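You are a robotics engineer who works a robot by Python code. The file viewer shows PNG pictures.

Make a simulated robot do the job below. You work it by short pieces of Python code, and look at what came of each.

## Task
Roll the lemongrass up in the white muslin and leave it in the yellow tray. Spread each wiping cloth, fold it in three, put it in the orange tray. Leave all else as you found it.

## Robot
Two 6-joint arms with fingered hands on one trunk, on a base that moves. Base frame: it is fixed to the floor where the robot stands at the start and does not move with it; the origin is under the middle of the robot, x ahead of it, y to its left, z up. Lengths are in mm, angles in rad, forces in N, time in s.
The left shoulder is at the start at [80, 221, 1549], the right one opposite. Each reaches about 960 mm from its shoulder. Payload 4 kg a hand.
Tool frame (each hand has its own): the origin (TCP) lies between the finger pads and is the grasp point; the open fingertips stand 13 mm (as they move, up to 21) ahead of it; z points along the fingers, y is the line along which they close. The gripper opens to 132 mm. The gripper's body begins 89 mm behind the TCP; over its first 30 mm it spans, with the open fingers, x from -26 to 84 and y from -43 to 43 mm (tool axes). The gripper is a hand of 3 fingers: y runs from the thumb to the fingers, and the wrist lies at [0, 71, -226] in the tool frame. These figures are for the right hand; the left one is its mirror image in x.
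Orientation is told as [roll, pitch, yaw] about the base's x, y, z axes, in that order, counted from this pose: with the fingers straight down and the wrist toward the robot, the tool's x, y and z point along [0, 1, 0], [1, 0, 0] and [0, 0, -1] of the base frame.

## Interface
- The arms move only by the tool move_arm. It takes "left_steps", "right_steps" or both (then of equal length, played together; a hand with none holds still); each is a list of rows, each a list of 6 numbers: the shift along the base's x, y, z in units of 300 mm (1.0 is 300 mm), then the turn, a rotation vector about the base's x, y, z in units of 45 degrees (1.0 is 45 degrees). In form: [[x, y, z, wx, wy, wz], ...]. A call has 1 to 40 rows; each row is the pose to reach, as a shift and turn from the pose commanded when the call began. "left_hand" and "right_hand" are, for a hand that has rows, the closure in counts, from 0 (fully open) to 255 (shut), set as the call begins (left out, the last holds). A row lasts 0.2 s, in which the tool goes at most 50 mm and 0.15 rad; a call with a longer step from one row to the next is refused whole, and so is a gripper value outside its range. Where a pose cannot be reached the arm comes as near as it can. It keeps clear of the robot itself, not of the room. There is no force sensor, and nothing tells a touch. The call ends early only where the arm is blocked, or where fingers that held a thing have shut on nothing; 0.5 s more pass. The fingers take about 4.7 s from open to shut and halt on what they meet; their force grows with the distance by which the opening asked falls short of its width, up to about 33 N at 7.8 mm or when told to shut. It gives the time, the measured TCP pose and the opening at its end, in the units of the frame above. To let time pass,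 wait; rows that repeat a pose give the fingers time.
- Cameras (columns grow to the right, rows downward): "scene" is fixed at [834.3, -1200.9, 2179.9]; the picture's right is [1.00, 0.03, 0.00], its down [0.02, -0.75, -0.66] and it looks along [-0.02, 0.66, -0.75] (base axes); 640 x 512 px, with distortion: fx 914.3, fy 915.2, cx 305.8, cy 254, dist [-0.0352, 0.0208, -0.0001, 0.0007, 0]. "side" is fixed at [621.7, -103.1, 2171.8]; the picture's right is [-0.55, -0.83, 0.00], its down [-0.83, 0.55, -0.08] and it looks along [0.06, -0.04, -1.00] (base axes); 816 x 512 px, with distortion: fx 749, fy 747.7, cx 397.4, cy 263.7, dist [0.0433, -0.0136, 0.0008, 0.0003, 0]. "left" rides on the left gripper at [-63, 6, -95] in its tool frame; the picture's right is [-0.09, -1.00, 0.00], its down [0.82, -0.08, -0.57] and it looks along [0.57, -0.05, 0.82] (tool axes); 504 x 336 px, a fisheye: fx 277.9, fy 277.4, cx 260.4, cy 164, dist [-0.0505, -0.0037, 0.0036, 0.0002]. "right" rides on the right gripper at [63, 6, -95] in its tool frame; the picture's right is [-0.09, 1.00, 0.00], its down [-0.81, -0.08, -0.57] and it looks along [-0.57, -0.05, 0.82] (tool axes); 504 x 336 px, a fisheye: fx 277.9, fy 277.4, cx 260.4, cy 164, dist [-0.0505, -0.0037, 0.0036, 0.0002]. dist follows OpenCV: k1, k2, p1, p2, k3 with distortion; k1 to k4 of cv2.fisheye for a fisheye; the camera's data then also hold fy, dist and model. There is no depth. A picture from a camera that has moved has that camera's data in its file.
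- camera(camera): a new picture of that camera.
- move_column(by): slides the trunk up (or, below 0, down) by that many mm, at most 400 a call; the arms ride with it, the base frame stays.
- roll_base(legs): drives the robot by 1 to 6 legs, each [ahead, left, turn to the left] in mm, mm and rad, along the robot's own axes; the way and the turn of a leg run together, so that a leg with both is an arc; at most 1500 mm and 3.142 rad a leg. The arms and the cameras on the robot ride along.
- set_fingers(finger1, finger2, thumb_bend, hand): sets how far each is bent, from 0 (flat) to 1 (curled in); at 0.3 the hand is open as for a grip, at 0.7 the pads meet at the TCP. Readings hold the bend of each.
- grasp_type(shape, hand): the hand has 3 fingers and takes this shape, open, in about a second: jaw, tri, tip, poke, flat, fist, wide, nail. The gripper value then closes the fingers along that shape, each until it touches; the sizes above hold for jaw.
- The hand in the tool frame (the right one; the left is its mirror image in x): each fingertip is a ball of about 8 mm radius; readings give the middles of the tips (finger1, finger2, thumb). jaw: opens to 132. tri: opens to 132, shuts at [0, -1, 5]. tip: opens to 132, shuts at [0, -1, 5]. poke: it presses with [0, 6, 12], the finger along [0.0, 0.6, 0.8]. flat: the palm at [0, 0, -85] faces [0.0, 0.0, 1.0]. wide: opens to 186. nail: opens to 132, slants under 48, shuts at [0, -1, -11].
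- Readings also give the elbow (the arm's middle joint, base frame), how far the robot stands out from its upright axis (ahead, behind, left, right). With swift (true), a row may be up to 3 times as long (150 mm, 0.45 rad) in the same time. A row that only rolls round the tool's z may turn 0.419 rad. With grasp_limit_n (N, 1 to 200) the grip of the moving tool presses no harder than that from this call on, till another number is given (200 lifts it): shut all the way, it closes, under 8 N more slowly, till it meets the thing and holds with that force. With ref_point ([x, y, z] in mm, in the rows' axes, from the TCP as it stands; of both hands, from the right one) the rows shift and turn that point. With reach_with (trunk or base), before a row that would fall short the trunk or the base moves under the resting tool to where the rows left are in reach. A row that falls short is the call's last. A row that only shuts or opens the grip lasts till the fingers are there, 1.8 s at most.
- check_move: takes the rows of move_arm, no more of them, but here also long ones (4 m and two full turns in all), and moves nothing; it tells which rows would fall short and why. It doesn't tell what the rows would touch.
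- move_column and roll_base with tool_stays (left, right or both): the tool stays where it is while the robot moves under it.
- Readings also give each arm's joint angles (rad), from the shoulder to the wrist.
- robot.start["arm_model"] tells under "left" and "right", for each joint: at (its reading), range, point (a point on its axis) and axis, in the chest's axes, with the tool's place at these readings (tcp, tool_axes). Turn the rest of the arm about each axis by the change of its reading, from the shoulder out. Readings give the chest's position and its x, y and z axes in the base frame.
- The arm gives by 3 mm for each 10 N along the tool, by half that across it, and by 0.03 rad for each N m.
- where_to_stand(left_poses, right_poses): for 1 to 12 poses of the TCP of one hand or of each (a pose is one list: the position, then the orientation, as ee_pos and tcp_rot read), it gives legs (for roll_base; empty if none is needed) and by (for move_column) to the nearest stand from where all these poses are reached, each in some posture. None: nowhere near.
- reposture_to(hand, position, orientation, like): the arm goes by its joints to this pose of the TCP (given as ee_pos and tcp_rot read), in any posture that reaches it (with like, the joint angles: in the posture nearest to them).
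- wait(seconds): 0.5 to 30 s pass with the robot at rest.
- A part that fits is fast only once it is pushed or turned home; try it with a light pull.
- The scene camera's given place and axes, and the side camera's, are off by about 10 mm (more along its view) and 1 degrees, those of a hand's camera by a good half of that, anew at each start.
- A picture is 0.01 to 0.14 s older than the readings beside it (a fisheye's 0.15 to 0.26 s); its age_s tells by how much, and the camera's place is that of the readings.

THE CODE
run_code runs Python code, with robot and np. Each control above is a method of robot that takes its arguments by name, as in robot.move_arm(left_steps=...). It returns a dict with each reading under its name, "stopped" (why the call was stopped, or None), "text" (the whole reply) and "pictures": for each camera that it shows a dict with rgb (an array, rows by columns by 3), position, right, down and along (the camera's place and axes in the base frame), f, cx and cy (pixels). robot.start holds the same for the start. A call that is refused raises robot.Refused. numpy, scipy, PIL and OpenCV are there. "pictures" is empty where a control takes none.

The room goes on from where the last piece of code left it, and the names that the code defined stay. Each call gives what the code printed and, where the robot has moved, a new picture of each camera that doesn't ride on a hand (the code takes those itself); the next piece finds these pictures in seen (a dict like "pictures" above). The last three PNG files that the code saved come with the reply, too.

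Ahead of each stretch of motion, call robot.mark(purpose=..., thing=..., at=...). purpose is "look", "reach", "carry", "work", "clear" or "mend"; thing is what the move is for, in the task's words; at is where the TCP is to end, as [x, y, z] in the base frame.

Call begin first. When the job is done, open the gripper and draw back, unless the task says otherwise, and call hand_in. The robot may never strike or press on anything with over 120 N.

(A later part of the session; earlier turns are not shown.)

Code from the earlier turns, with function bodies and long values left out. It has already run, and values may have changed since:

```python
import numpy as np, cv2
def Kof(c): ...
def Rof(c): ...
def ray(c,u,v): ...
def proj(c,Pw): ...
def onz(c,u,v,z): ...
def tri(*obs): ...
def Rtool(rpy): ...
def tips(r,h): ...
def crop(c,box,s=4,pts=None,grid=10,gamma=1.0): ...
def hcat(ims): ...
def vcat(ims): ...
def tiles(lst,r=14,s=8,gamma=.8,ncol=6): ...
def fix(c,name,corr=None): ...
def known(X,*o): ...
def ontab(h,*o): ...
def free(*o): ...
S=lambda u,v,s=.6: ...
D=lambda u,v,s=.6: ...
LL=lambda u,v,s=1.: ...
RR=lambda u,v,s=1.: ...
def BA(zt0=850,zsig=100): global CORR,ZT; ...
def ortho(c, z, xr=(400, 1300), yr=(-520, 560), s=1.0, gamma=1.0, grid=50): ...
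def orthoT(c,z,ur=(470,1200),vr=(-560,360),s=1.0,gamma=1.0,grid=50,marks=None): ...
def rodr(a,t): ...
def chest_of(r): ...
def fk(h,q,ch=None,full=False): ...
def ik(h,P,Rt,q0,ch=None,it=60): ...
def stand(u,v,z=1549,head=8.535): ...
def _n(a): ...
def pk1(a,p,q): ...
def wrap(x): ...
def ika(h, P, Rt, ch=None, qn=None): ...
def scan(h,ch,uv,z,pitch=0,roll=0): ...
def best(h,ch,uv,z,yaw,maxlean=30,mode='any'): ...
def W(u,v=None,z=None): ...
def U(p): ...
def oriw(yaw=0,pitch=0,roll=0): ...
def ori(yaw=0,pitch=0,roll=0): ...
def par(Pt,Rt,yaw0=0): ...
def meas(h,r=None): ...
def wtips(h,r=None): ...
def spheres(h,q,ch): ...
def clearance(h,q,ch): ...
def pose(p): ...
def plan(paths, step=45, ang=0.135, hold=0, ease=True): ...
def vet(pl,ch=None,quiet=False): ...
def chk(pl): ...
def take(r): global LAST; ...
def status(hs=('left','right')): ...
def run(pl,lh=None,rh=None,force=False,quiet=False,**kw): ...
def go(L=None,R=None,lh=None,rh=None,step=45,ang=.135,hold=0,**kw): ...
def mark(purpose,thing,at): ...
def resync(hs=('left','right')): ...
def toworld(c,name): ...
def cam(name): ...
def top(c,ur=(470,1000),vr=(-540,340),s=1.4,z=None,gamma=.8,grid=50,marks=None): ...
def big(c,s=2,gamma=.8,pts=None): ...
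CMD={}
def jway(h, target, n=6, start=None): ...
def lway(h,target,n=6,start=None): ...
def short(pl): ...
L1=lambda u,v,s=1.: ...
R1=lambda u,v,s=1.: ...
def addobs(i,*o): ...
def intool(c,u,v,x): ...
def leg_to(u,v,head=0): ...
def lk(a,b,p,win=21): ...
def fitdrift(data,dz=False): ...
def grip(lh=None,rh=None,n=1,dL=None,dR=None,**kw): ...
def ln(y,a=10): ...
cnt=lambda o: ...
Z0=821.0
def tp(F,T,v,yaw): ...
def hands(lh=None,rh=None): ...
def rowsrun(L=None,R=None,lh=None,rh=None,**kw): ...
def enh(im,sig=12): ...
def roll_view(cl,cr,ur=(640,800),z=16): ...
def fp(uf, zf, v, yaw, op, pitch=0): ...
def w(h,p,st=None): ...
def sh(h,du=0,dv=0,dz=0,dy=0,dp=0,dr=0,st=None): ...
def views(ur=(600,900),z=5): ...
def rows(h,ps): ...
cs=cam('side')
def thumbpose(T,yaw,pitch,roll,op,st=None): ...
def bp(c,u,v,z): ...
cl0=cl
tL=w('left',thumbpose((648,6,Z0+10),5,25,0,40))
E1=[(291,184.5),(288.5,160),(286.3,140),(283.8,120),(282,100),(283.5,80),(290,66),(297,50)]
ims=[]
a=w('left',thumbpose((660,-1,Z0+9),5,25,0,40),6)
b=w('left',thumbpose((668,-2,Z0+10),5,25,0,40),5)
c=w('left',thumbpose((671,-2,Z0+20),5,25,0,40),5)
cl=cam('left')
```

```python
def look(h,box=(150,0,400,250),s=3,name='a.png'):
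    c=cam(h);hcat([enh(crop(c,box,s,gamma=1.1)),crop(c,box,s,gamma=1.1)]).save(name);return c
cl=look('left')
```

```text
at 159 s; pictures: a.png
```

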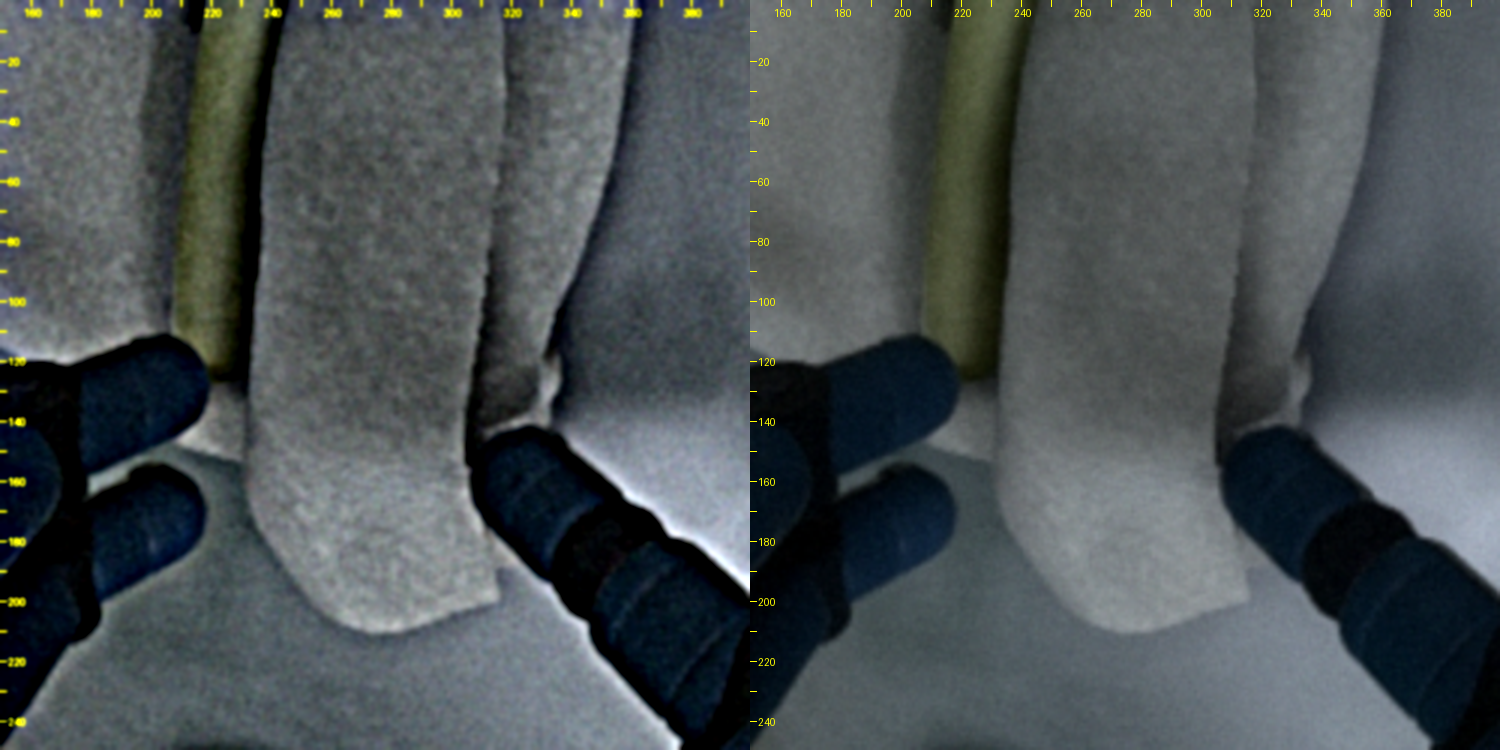

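```python
a=w('left',thumbpose((674,-3,Z0+31),5,25,0,40),5);b=w('left',thumbpose((680,-5,Z0+40),5,25,0,40),5);c=w('left',thumbpose((688,-8,Z0+44),5,25,0,40),5)
mark('work','white muslin',c)
go(L=[a,b,c])
print(wtips('left'))
cl=look('left')
```

```text
left: 7 rows, limit margin(row,joint) (np.float64(0.265), 6, 5), reach 183, dq 0.01, clear 99 palm/table, q [-0.28, -0.19, 0.0, 1.7, 0.13, -1.74, 0.37]
t 161.1 chest [ 311.5 -134.6 1549.6]
 left at [712.1  -5.4 881.    5.   24.6  -0. ] err [ 1.3  0.1 -0.3 -0.  -0.4 -0. ] open 39.8 bend [0.58, 0.58, 0.58] tipz [58.8 57.6 35.4]
[[740.3 -14.5 888.6]
 [739.    7.9 887.5]
 [687.1  -8.3 865.2]]
at 161 s; pictures: scene, side, a.png
```

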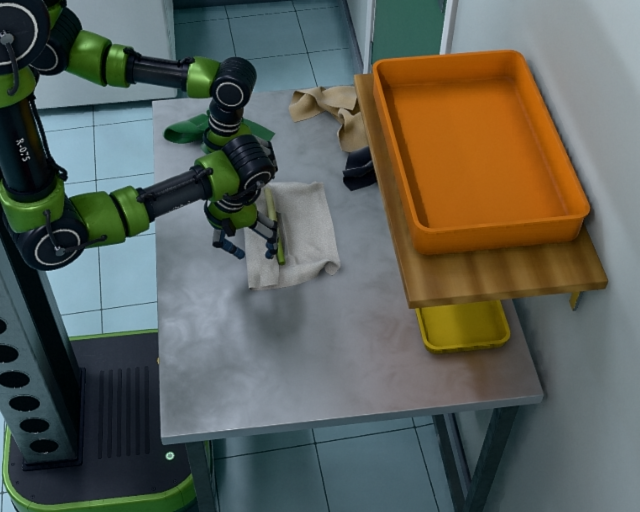

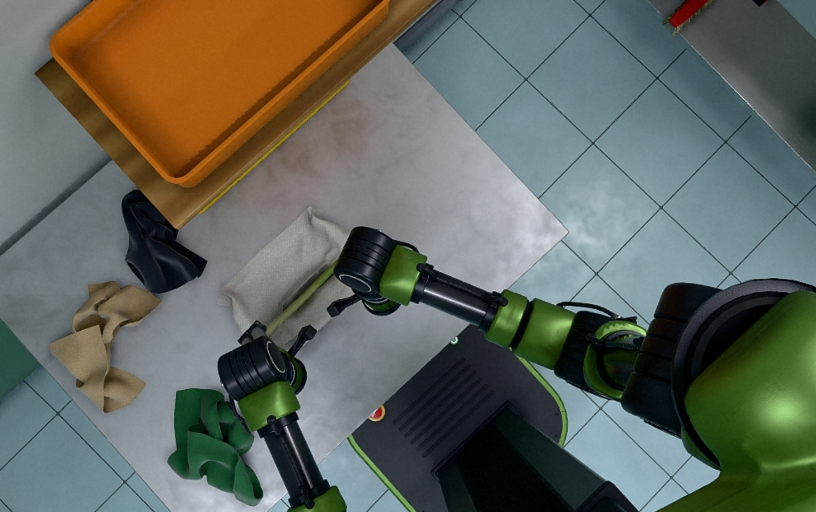

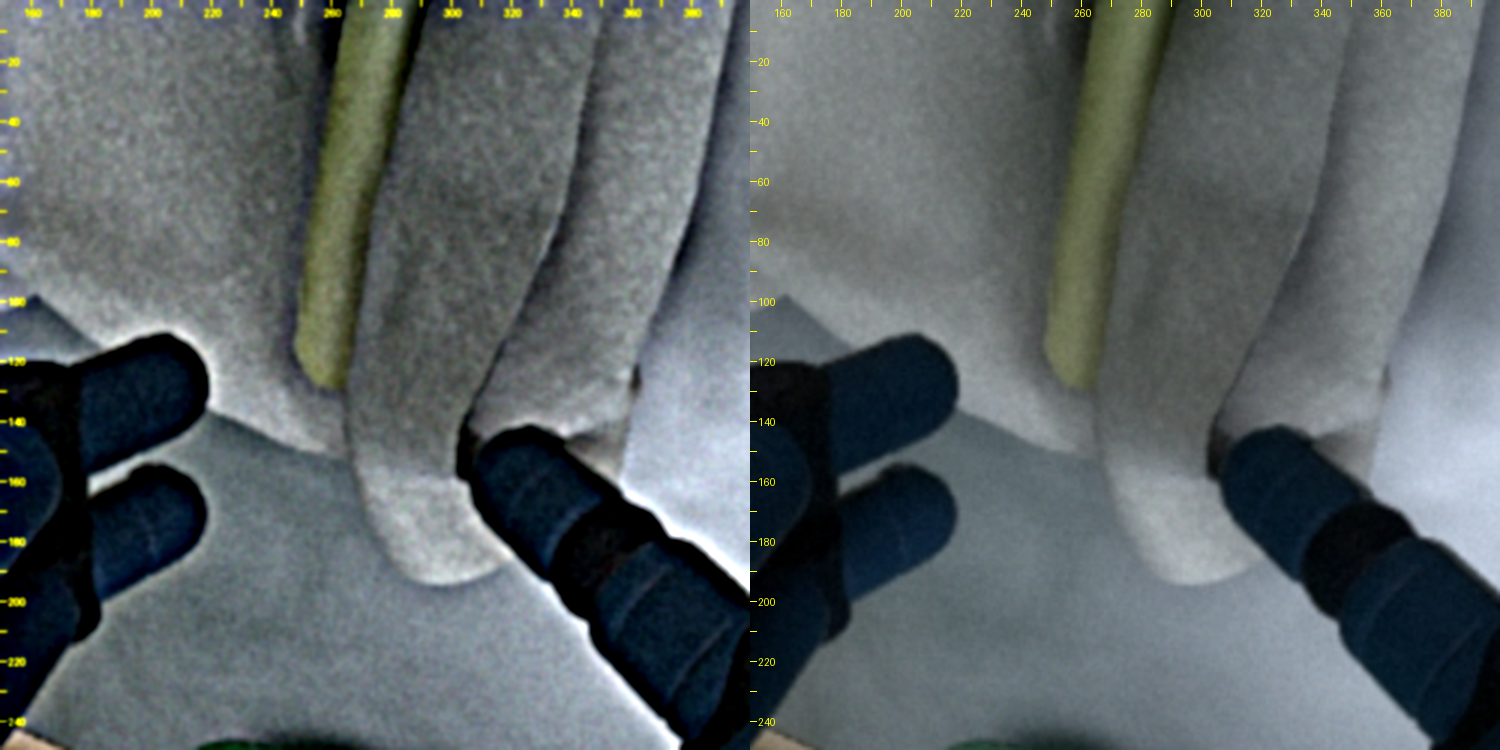

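```python
E1=[(349,0),(345,30),(339,60),(328,90),(314,120),(303,145),(302,157),(318,188)]
K1=[(292,0),(283,30),(276,60),(269,90),(265,120),(264,145),(272,170),(283,190),(297,194)]
for z in(20,30,42):
    print(z,'E',np.round([onz(cl,x,y,Z0+z)[:2] for x,y in E1]).tolist());print('  K',np.round([onz(cl,x,y,Z0+z)[:2] for x,y in K1]).tolist())
cs=cam('side');cr=cam('right')
vcat([enh(top(cs,(650,780),(-260,60),4,Z0+20,1.0,20)),enh(top(cl,(650,780),(-260,60),4,Z0+20,1.0,20))]).save('a.png')
enh(crop(cl,(270,110,350,200),10,gamma=.8)).save('b.png')
```

```text
20 E [[700.0, -83.0], [698.0, -67.0], [697.0, -51.0], [698.0, -34.0], [701.0, -15.0], [703.0, 1.0], [701.0, 9.0], [686.0, 25.0]]
  K [[727.0, -75.0], [728.0, -58.0], [729.0, -41.0], [729.0, -23.0], [728.0, -5.0], [725.0, 11.0], [716.0, 26.0], [706.0, 37.0], [697.0, 36.0]]
30 E [[698.0, -82.0], [697.0, -68.0], [696.0, -53.0], [697.0, -37.0], [699.0, -20.0], [701.0, -4.0], [700.0, 3.0], [686.0, 18.0]]
  K [[724.0, -75.0], [725.0, -59.0], [725.0, -44.0], [726.0, -27.0], [724.0, -10.0], [722.0, 5.0], [714.0, 19.0], [704.0, 29.0], [696.0, 28.0]]
42 E [[697.0, -81.0], [696.0, -68.0], [695.0, -55.0], [696.0, -40.0], [698.0, -25.0], [699.0, -11.0], [698.0, -4.0], [685.0, 9.0]]
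  K [[720.0, -75.0], [721.0, -61.0], [721.0, -46.0], [722.0, -31.0], [721.0, -16.0], [718.0, -3.0], [711.0, 10.0], [702.0, 19.0], [695.0, 18.0]]
at 161 s; pictures: a.png, b.png
```

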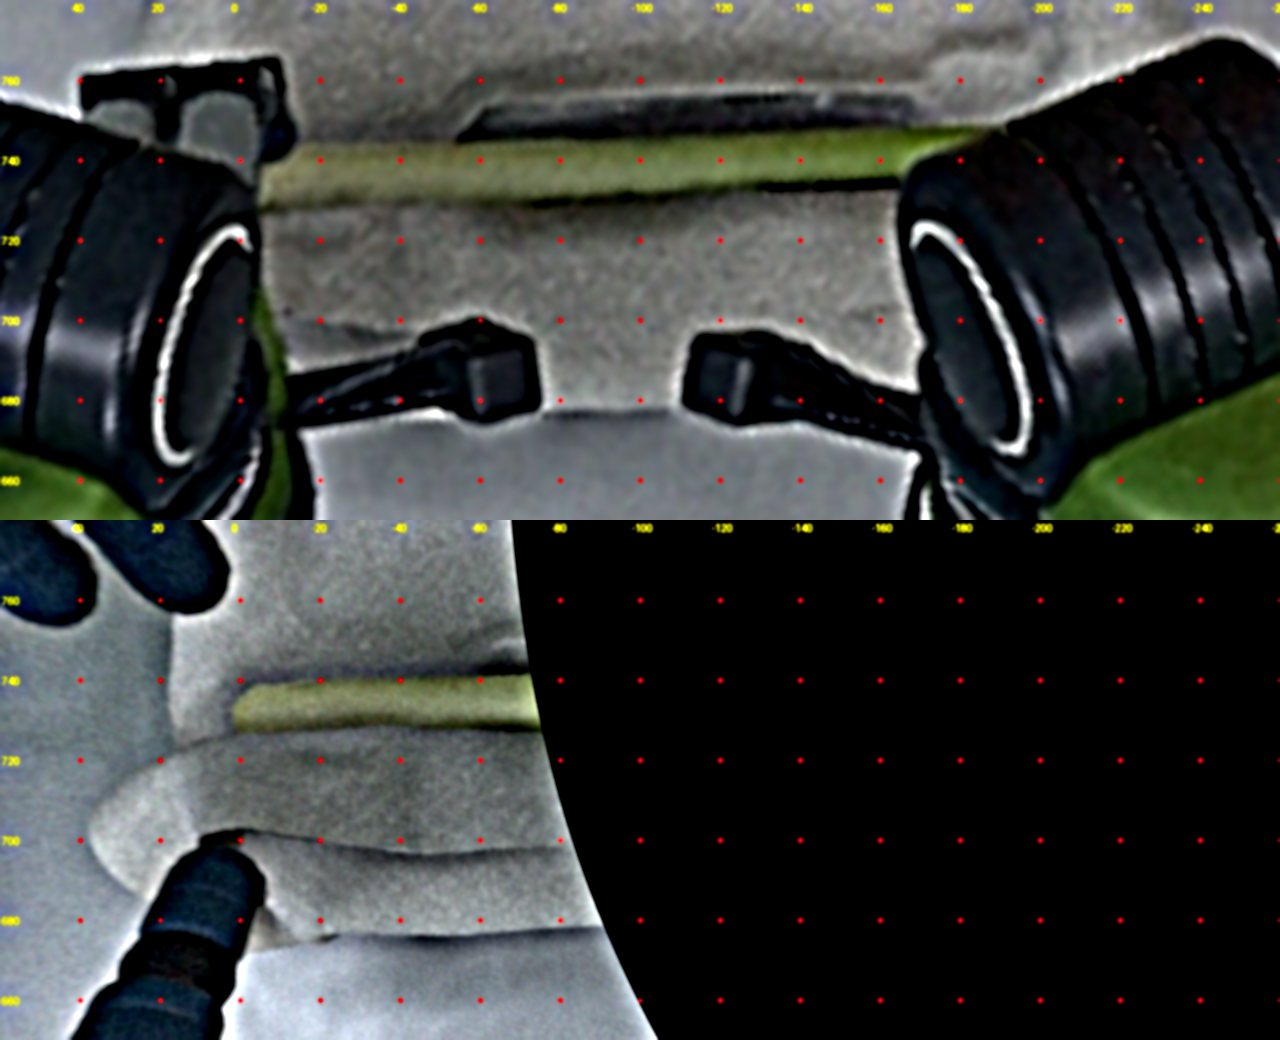

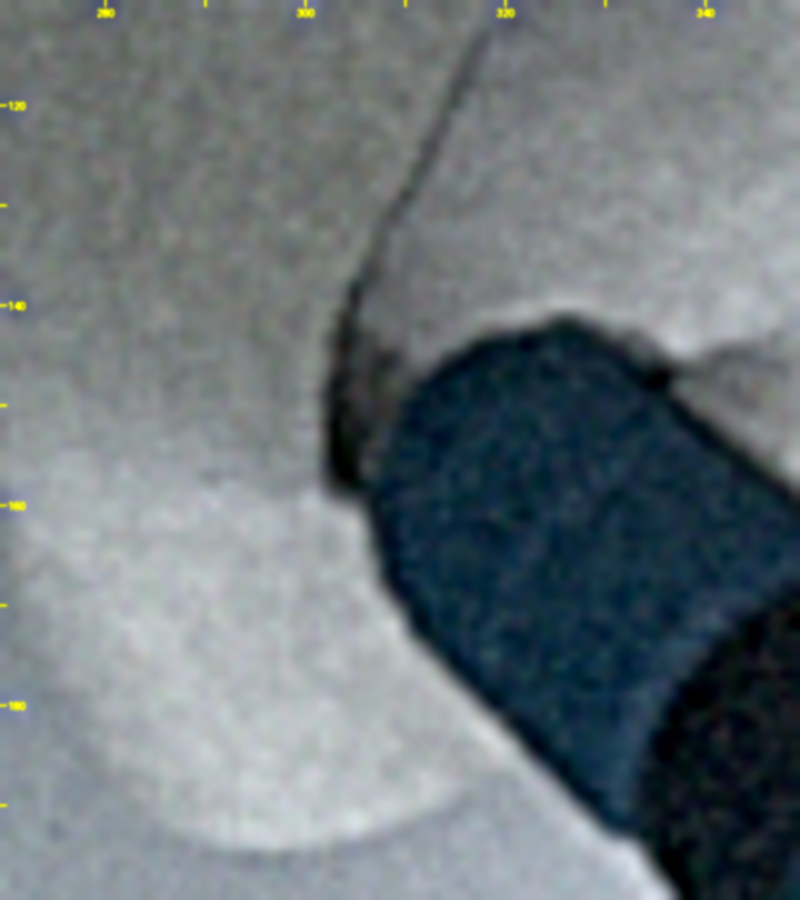

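```python
a=w('left',thumbpose((688,-8,Z0+46),5,43,0,40));b=w('left',thumbpose((695,-9,Z0+53),5,60,0,40))
mark('work','white muslin',b)
go(L=[a,b],ang=.09)
print(wtips('left'))
cl=look('left')
```

```text
left: 7 rows, limit margin(row,joint) (np.float64(0.362), 0, 5), reach 201, dq 0.11, clear 92 palm/table, q [-0.5, -0.48, 0.0, 1.79, -0.14, -0.98, 0.62]
t 162.9 chest [ 310.6 -134.2 1549.6]
 left at [705.7  -6.6 901.5   4.8  59.8  -0.2] err [ 1.4 -0.2  0.3 -0.2 -0.2 -0.2] open 39.8 bend [0.58, 0.58, 0.58] tipz [94.1 92.4 44.3]
[[724.3 -15.8 924. ]
 [724.    6.6 922.3]
 [694.3  -9.5 874.2]]
at 163 s; pictures: scene, side, a.png
```

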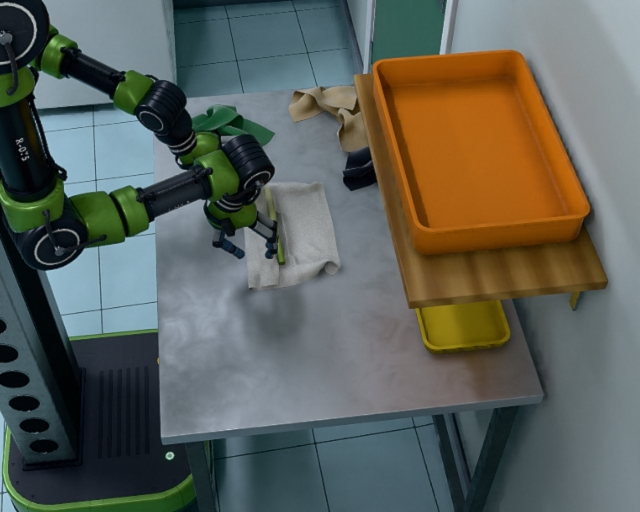

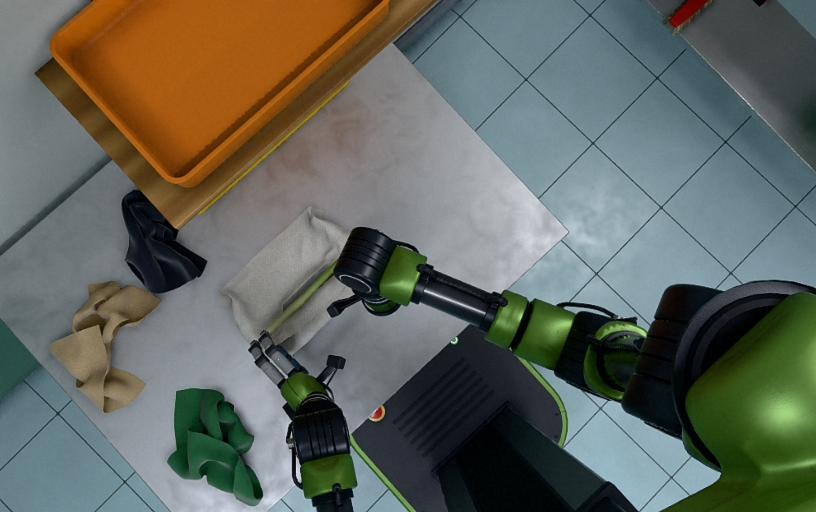

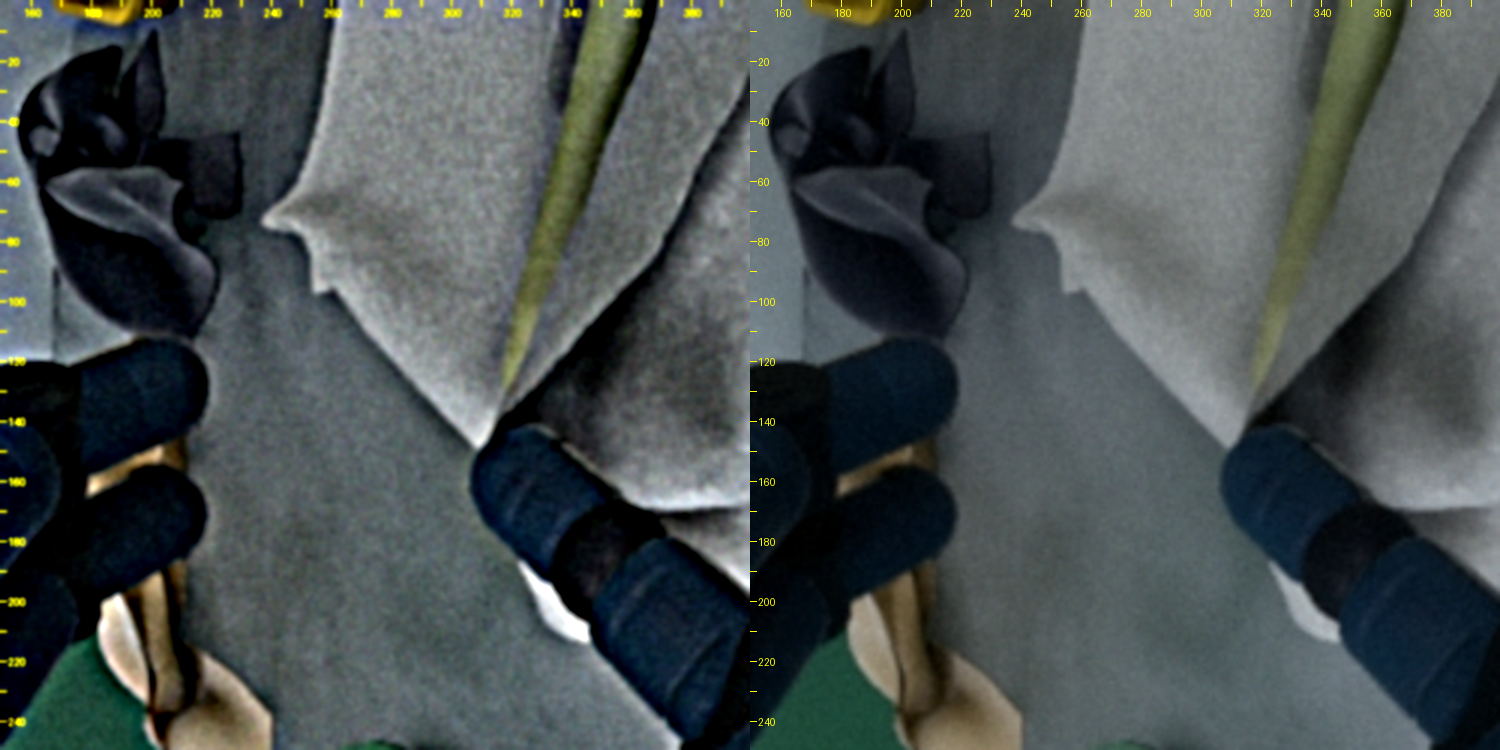

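```python
cs=cam('side');cl1=cl
E1=[(398,28),(383,55),(368,83),(350,101),(335,117),(322,131),(315,139)]
ims=[]
for z in(20,30,40,50):
    P=np.array([onz(cl,x,y,Z0+z) for x,y in E1]);print(z,'E',np.round(P[:,:2]).tolist())
    ims.append(enh(top(cs,(660,760),(-120,40),4,Z0+z,1.0,0,marks=P)))
vcat([hcat(ims[:2]),hcat(ims[2:])]).save('a.png')
enh(crop(cl,(280,0,504,260),4,gamma=.8)).save('b.png');print(cl['position'])
```

```text
20 E [[700.0, -79.0], [704.0, -62.0], [708.0, -44.0], [716.0, -30.0], [723.0, -16.0], [729.0, -2.0], [733.0, 6.0]]
30 E [[694.0, -79.0], [698.0, -63.0], [701.0, -47.0], [708.0, -33.0], [715.0, -20.0], [721.0, -8.0], [724.0, -1.0]]
40 E [[688.0, -79.0], [691.0, -64.0], [694.0, -49.0], [701.0, -37.0], [707.0, -25.0], [712.0, -14.0], [715.0, -7.0]]
50 E [[682.0, -78.0], [685.0, -65.0], [688.0, -52.0], [694.0, -41.0], [699.0, -30.0], [704.0, -20.0], [706.0, -14.0]]
[625.2 -75.1 964. ]
at 163 s; pictures: a.png, b.png
```

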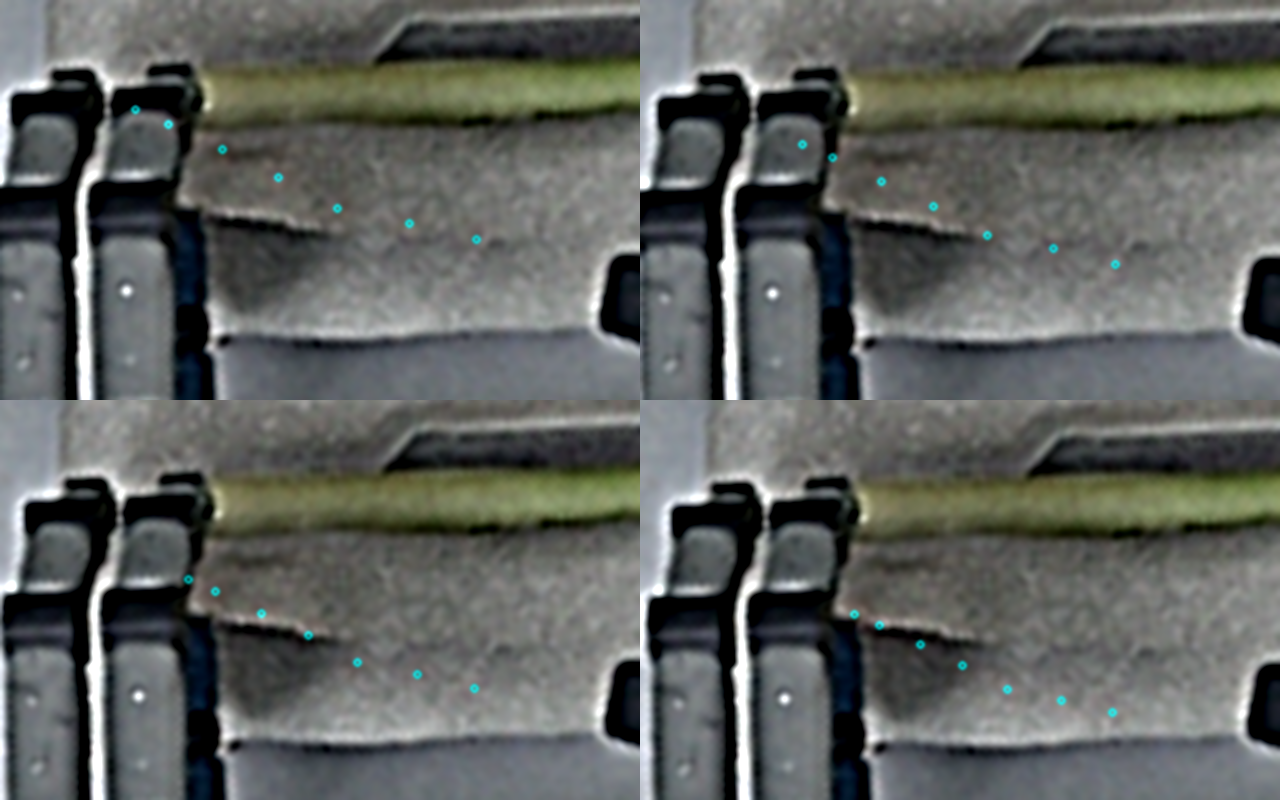

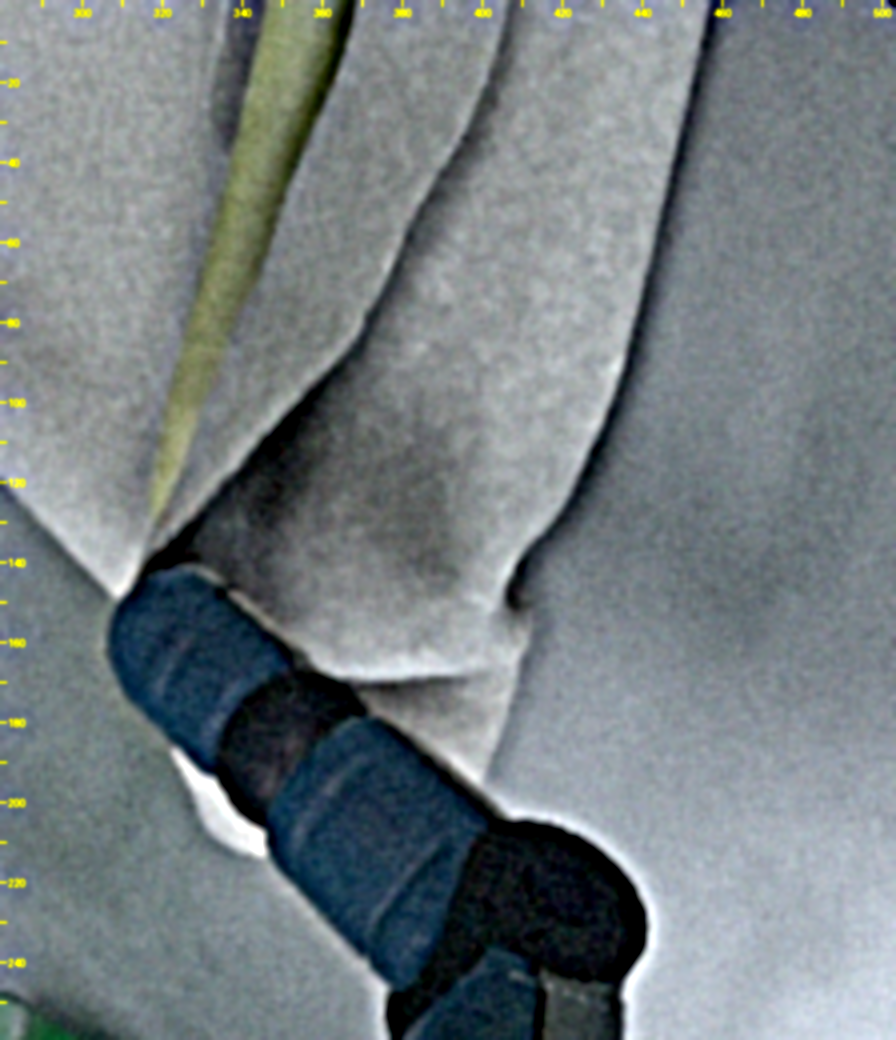

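```python
a=w('left',thumbpose((708,-12,Z0+53),5,60,0,40),8);b=w('left',thumbpose((722,-18,Z0+48),5,58,0,40),8)
mark('work','white muslin',b)
go(L=[a,b])
print(wtips('left'))
cl=look('left',(230,0,480,250))
cs=cam('side');enh(top(cs,(660,790),(-250,60),4,Z0+35,1.0,20)).save('b.png')
```

```text
left: 4 rows, limit margin(row,joint) (np.float64(0.687), 0, 1), reach 200, dq 0.03, clear 90 palm/table, q [-0.46, -0.4, 0.0, 1.74, -0.1, -1.04, 0.56]
t 164.9 chest [ 311.1 -134.4 1549.6]
 left at [732.6 -15.  895.7   4.7  57.9  -0.1] err [ 0.5  0.5 -0.1 -0.3 -0.1 -0.1] open 39.8 bend [0.58, 0.58, 0.58] tipz [87.7 86.  38.9]
[[752.  -24.3 917.5]
 [751.6  -1.8 915.9]
 [720.3 -17.8 868.7]]
at 165 s; pictures: scene, side, a.png, b.png
```

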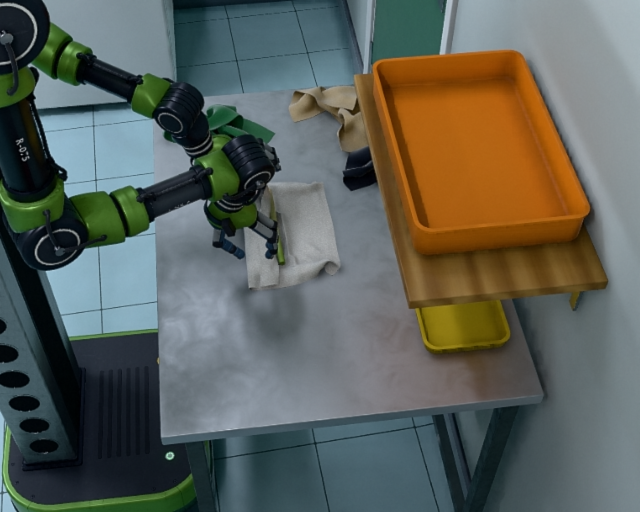

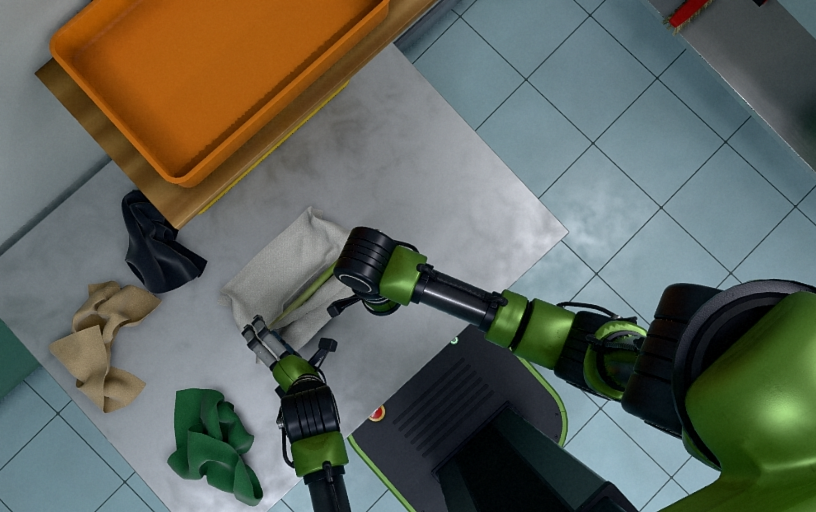

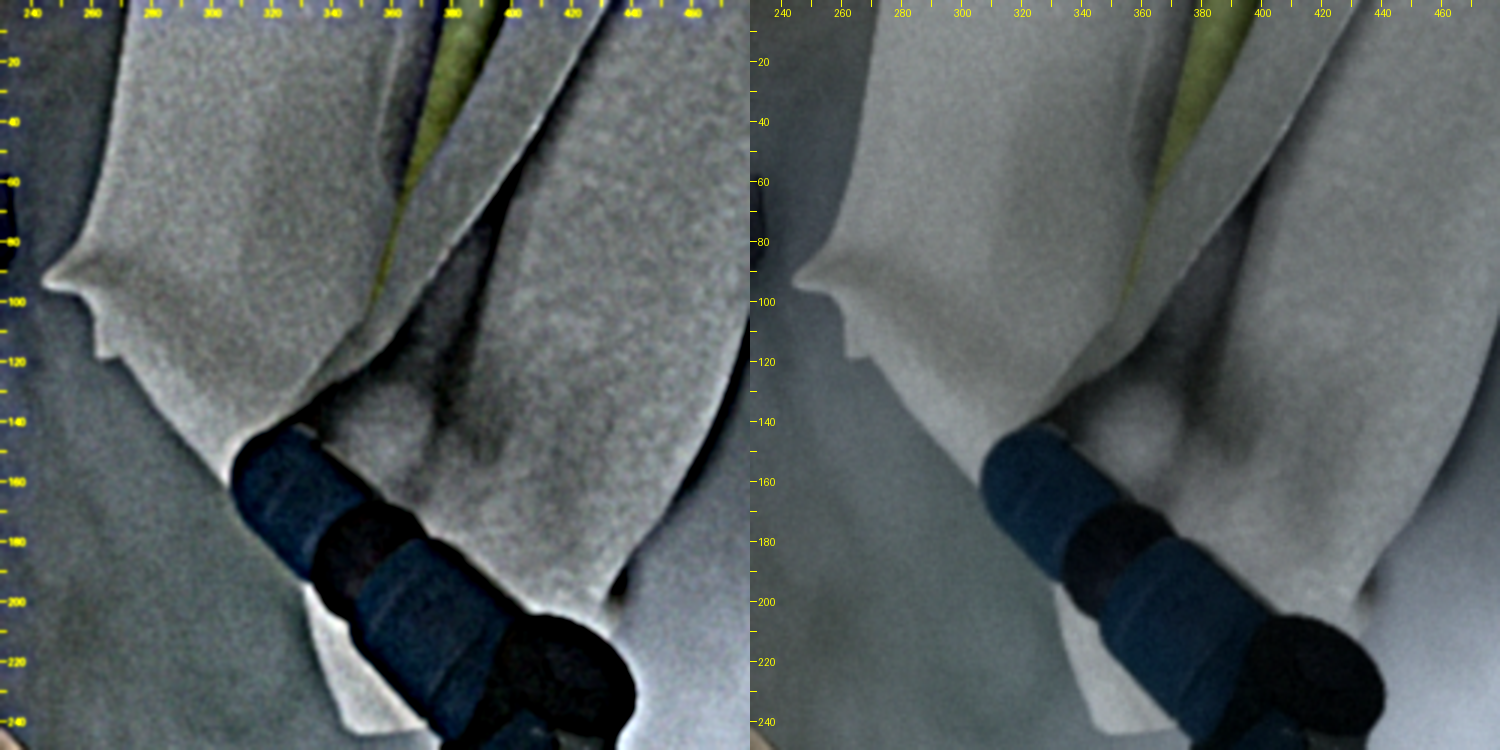

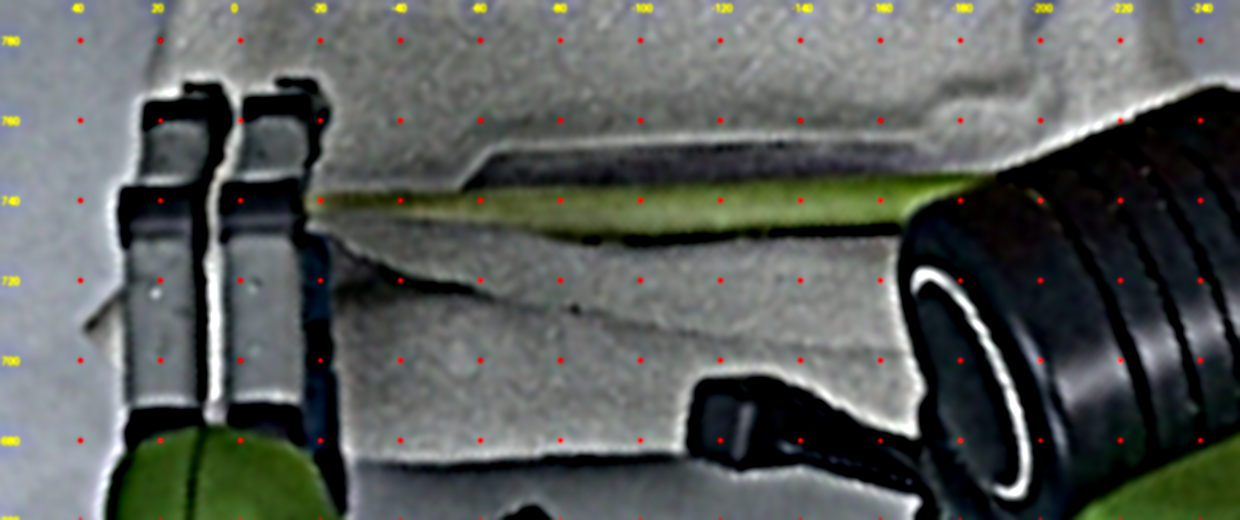

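```python
a=w('left',thumbpose((721,-20,Z0+36),5,52,0,40),8);b=w('left',thumbpose((724,-32,Z0+32),5,40,0,40),8)
mark('work','white muslin',b)
go(L=[a,b])
print(wtips('left'))
def lk2(h='left',box=(200,0,450,250),z=30):
    c=look(h,box);cs=cam('side');enh(top(cs,(660,790),(-260,60),4,Z0+z,1.0,20)).save('b.png');return c
cl=lk2()
```

```text
left: 4 rows, limit margin(row,joint) (np.float64(0.592), 3, 5), reach 182, dq 0.13, clear 87 palm/table, q [-0.39, -0.23, 0.0, 1.66, 0.05, -1.42, 0.46]
t 166.3 chest [ 311.5 -134.7 1549.6]
 left at [742.3 -29.7 875.1   4.8  40.   -0.1] err [ 0.4 -0.2  0.1 -0.2 -0.  -0.1] open 39.8 bend [0.58, 0.58, 0.58] tipz [60.1 58.6 23.4]
[[767.4 -38.9 889.9]
 [766.5 -16.5 888.5]
 [722.3 -32.5 853.2]]
at 166 s; pictures: scene, side, a.png, b.png
```

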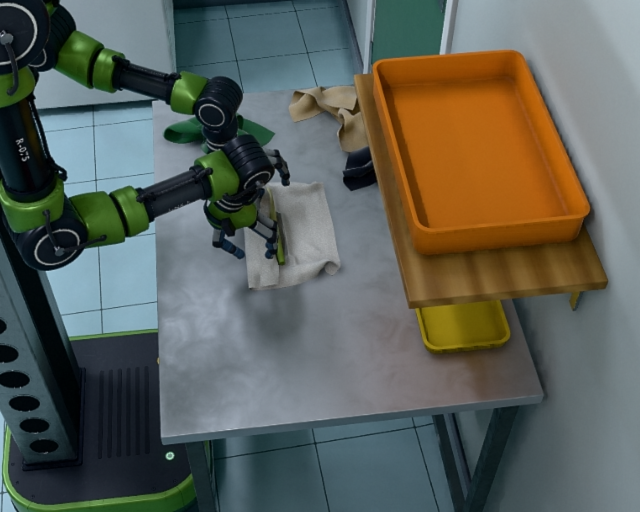

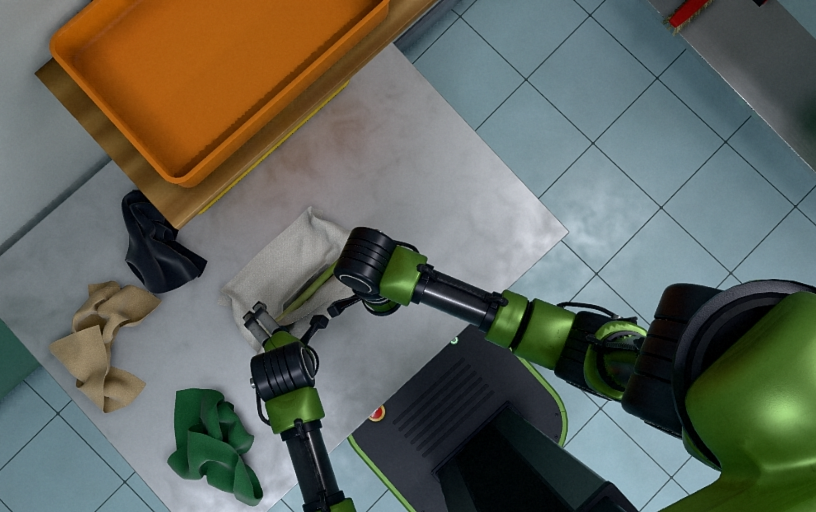

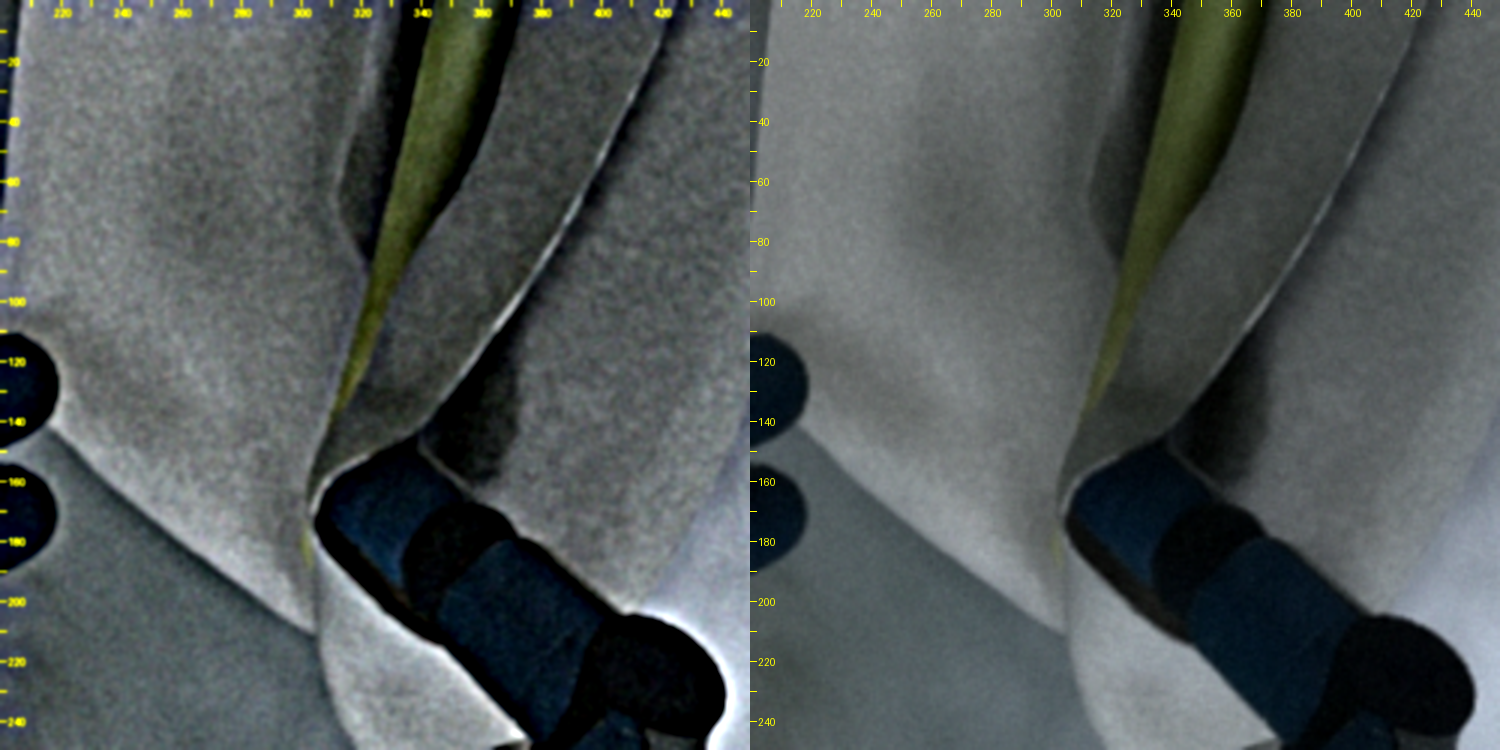

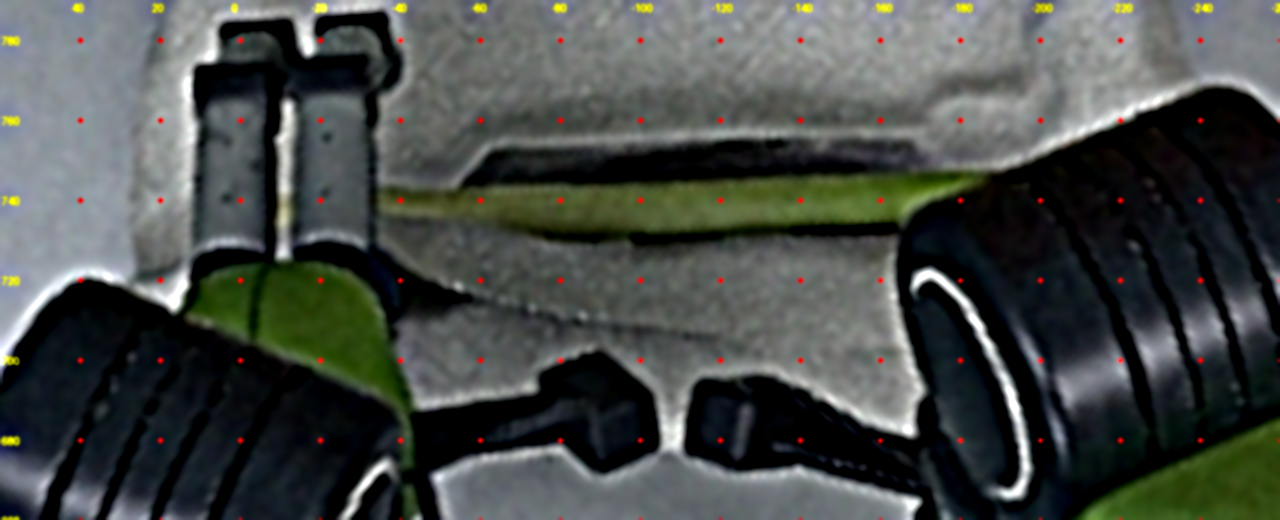

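```python
a=w('left',thumbpose((730,-32,Z0+31),5,22,-12,40));b=w('right',thumbpose((672,-200,Z0+48),-5,32,15,40))
pl=plan({'left':[a],'right':[b]},ang=.11);vet(pl)
mark('reach','white muslin',a)
run(pl,quiet=True)
end=np.array(w('left',thumbpose((731,-32,Z0+32),5,22,-12,-4)))
s0=CMD['left'].copy()
rowsL=[s0+(end-s0)*min(1,(i+1)/6) for i in range(8)]
run({'left':np.array(rowsL)},lh=255,grasp_limit_n=20)
print(wtips('left'))
cl=lk2(box=(150,0,400,250))
```

```text
left: 4 rows, limit margin(row,joint) (np.float64(0.278), 3, 5), reach 145, dq 0.08, clear 99 palm/table, q [-0.17, -0.05, 0.0, 1.5, 0.29, -1.73, 0.18]
right: 4 rows, limit margin(row,joint) (np.float64(0.245), 0, 5), reach 191, dq 0.09, clear 115 palm/table, q [-0.32, -0.3, 0.0, 1.76, 0.33, -1.52, 0.28]
arm-arm 30
left: 8 rows, limit margin(row,joint) (np.float64(0.282), 0, 5), reach 146, dq 0.01, clear 97 palm/table, q [-0.18, -0.1, 0.0, 1.53, 0.3, -1.71, 0.19]
t 169.9 chest [ 311.2 -134.8 1549.6]
 left at [735.3 -30.1 859.    5.   22.  -11.8] err [ 0.9  0.2 -0.6 -0.   0.   0.2] open 0.0 bend [0.71, 0.7, 0.7] tipz [28.4 22.7 22.3]
[[744.  -41.9 858.3]
 [743.4 -19.  852.6]
 [731.9 -31.6 852.2]]
at 171 s; pictures: scene, side, a.png, b.png
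```

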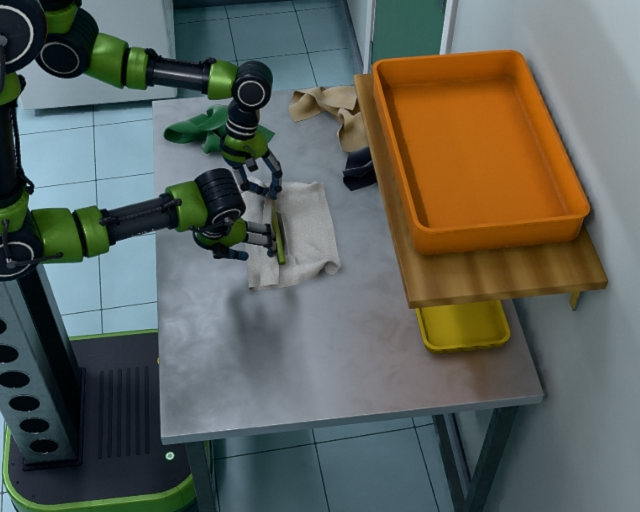

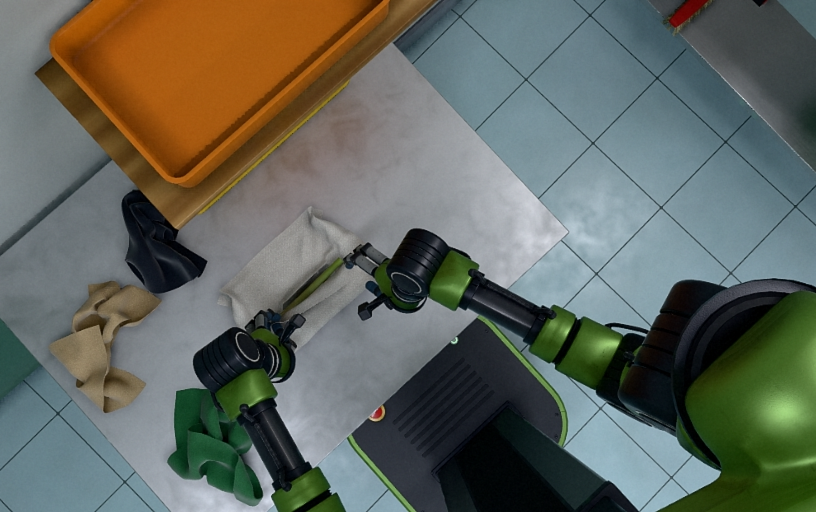

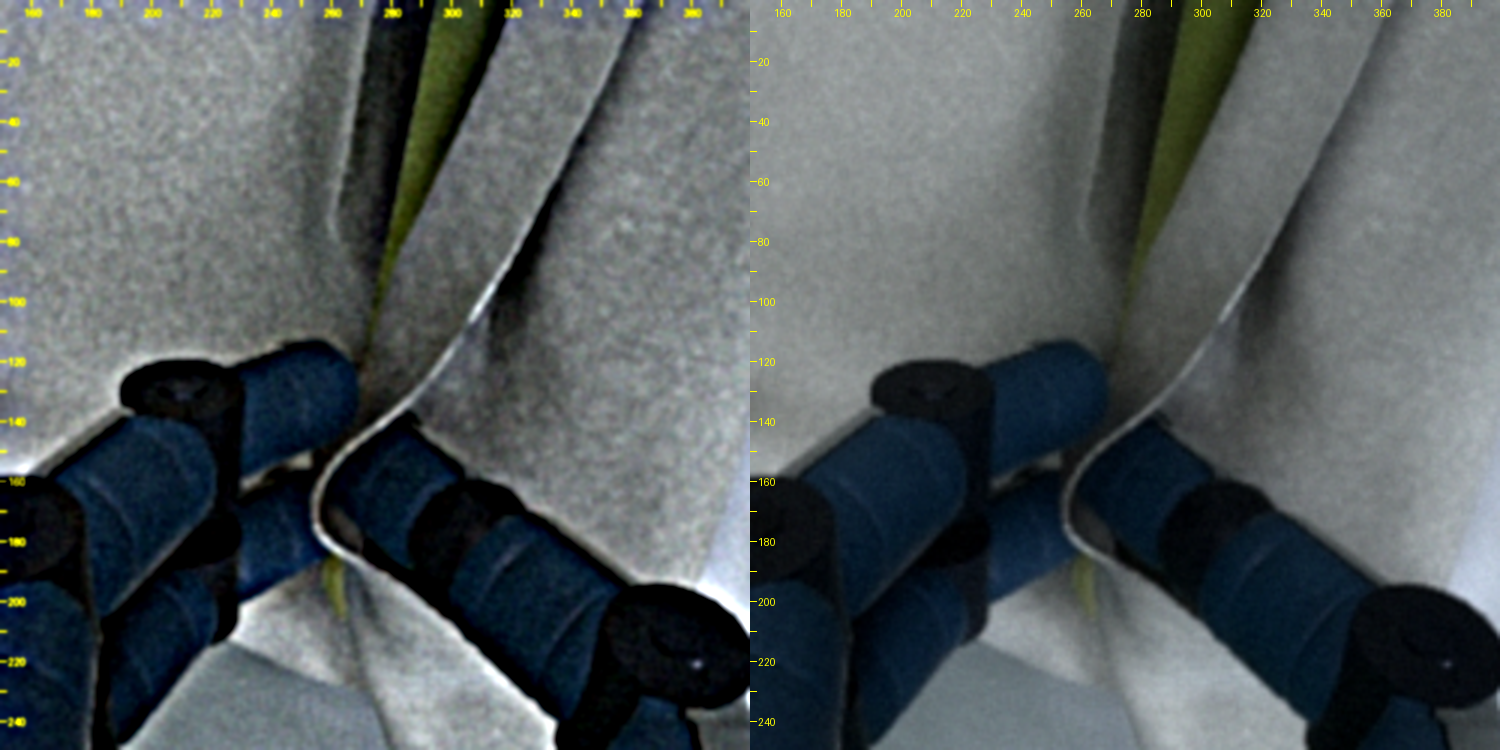

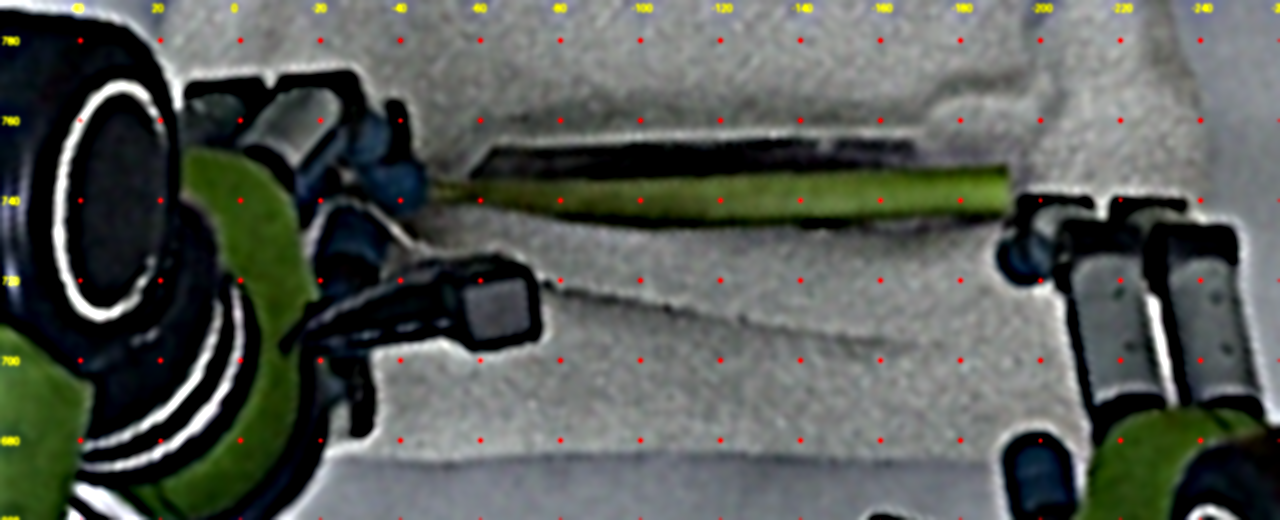

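```python
a=sh('left',-8,4,44);b=w('right',thumbpose((688,-150,Z0+34),-3,32,15,40))
mark('work','white muslin',a)
go(L=[a],R=[b],step=10)
cr=look('right',(120,0,370,250));cs=cam('side');enh(top(cs,(660,790),(-260,60),4,Z0+30,1.0,20)).save('b.png')
cc=cam('scene');crop(cc,(215,160,325,300),7,gamma=1.1).save('c.png')
```

```text
left: 6 rows, limit margin(row,joint) (np.float64(0.176), 5, 5), reach 157, dq 0.03, clear 104 palm/table, q [-0.18, -0.14, 0.0, 1.7, 0.3, -1.83, 0.22]
right: 6 rows, limit margin(row,joint) (np.float64(0.496), 0, 5), reach 176, dq 0.03, clear 101 palm/table, q [-0.48, -0.2, 0.0, 1.64, 0.31, -1.46, 0.39]
arm-arm 29
t 172.6 chest [ 311.4 -134.6 1549.6]
 left at [727.  -26.3 903.1   5.   22.  -11.8] err [ 0.6 -0.1 -0.5 -0.   0.   0.2] open 0.0 bend [0.71, 0.71, 0.7] tipz [72.  66.2 68.5]
 right at [ 710.  -154.9  874.1   -2.9   32.1   15.2] err [ 0.9 -0.3 -0.5  0.1  0.1  0.2] open 40.9 bend [0.58, 0.58, 0.58] tipz [57.6 51.2 26.3]
at 174 s; pictures: scene, side, a.png, b.png, c.png
```

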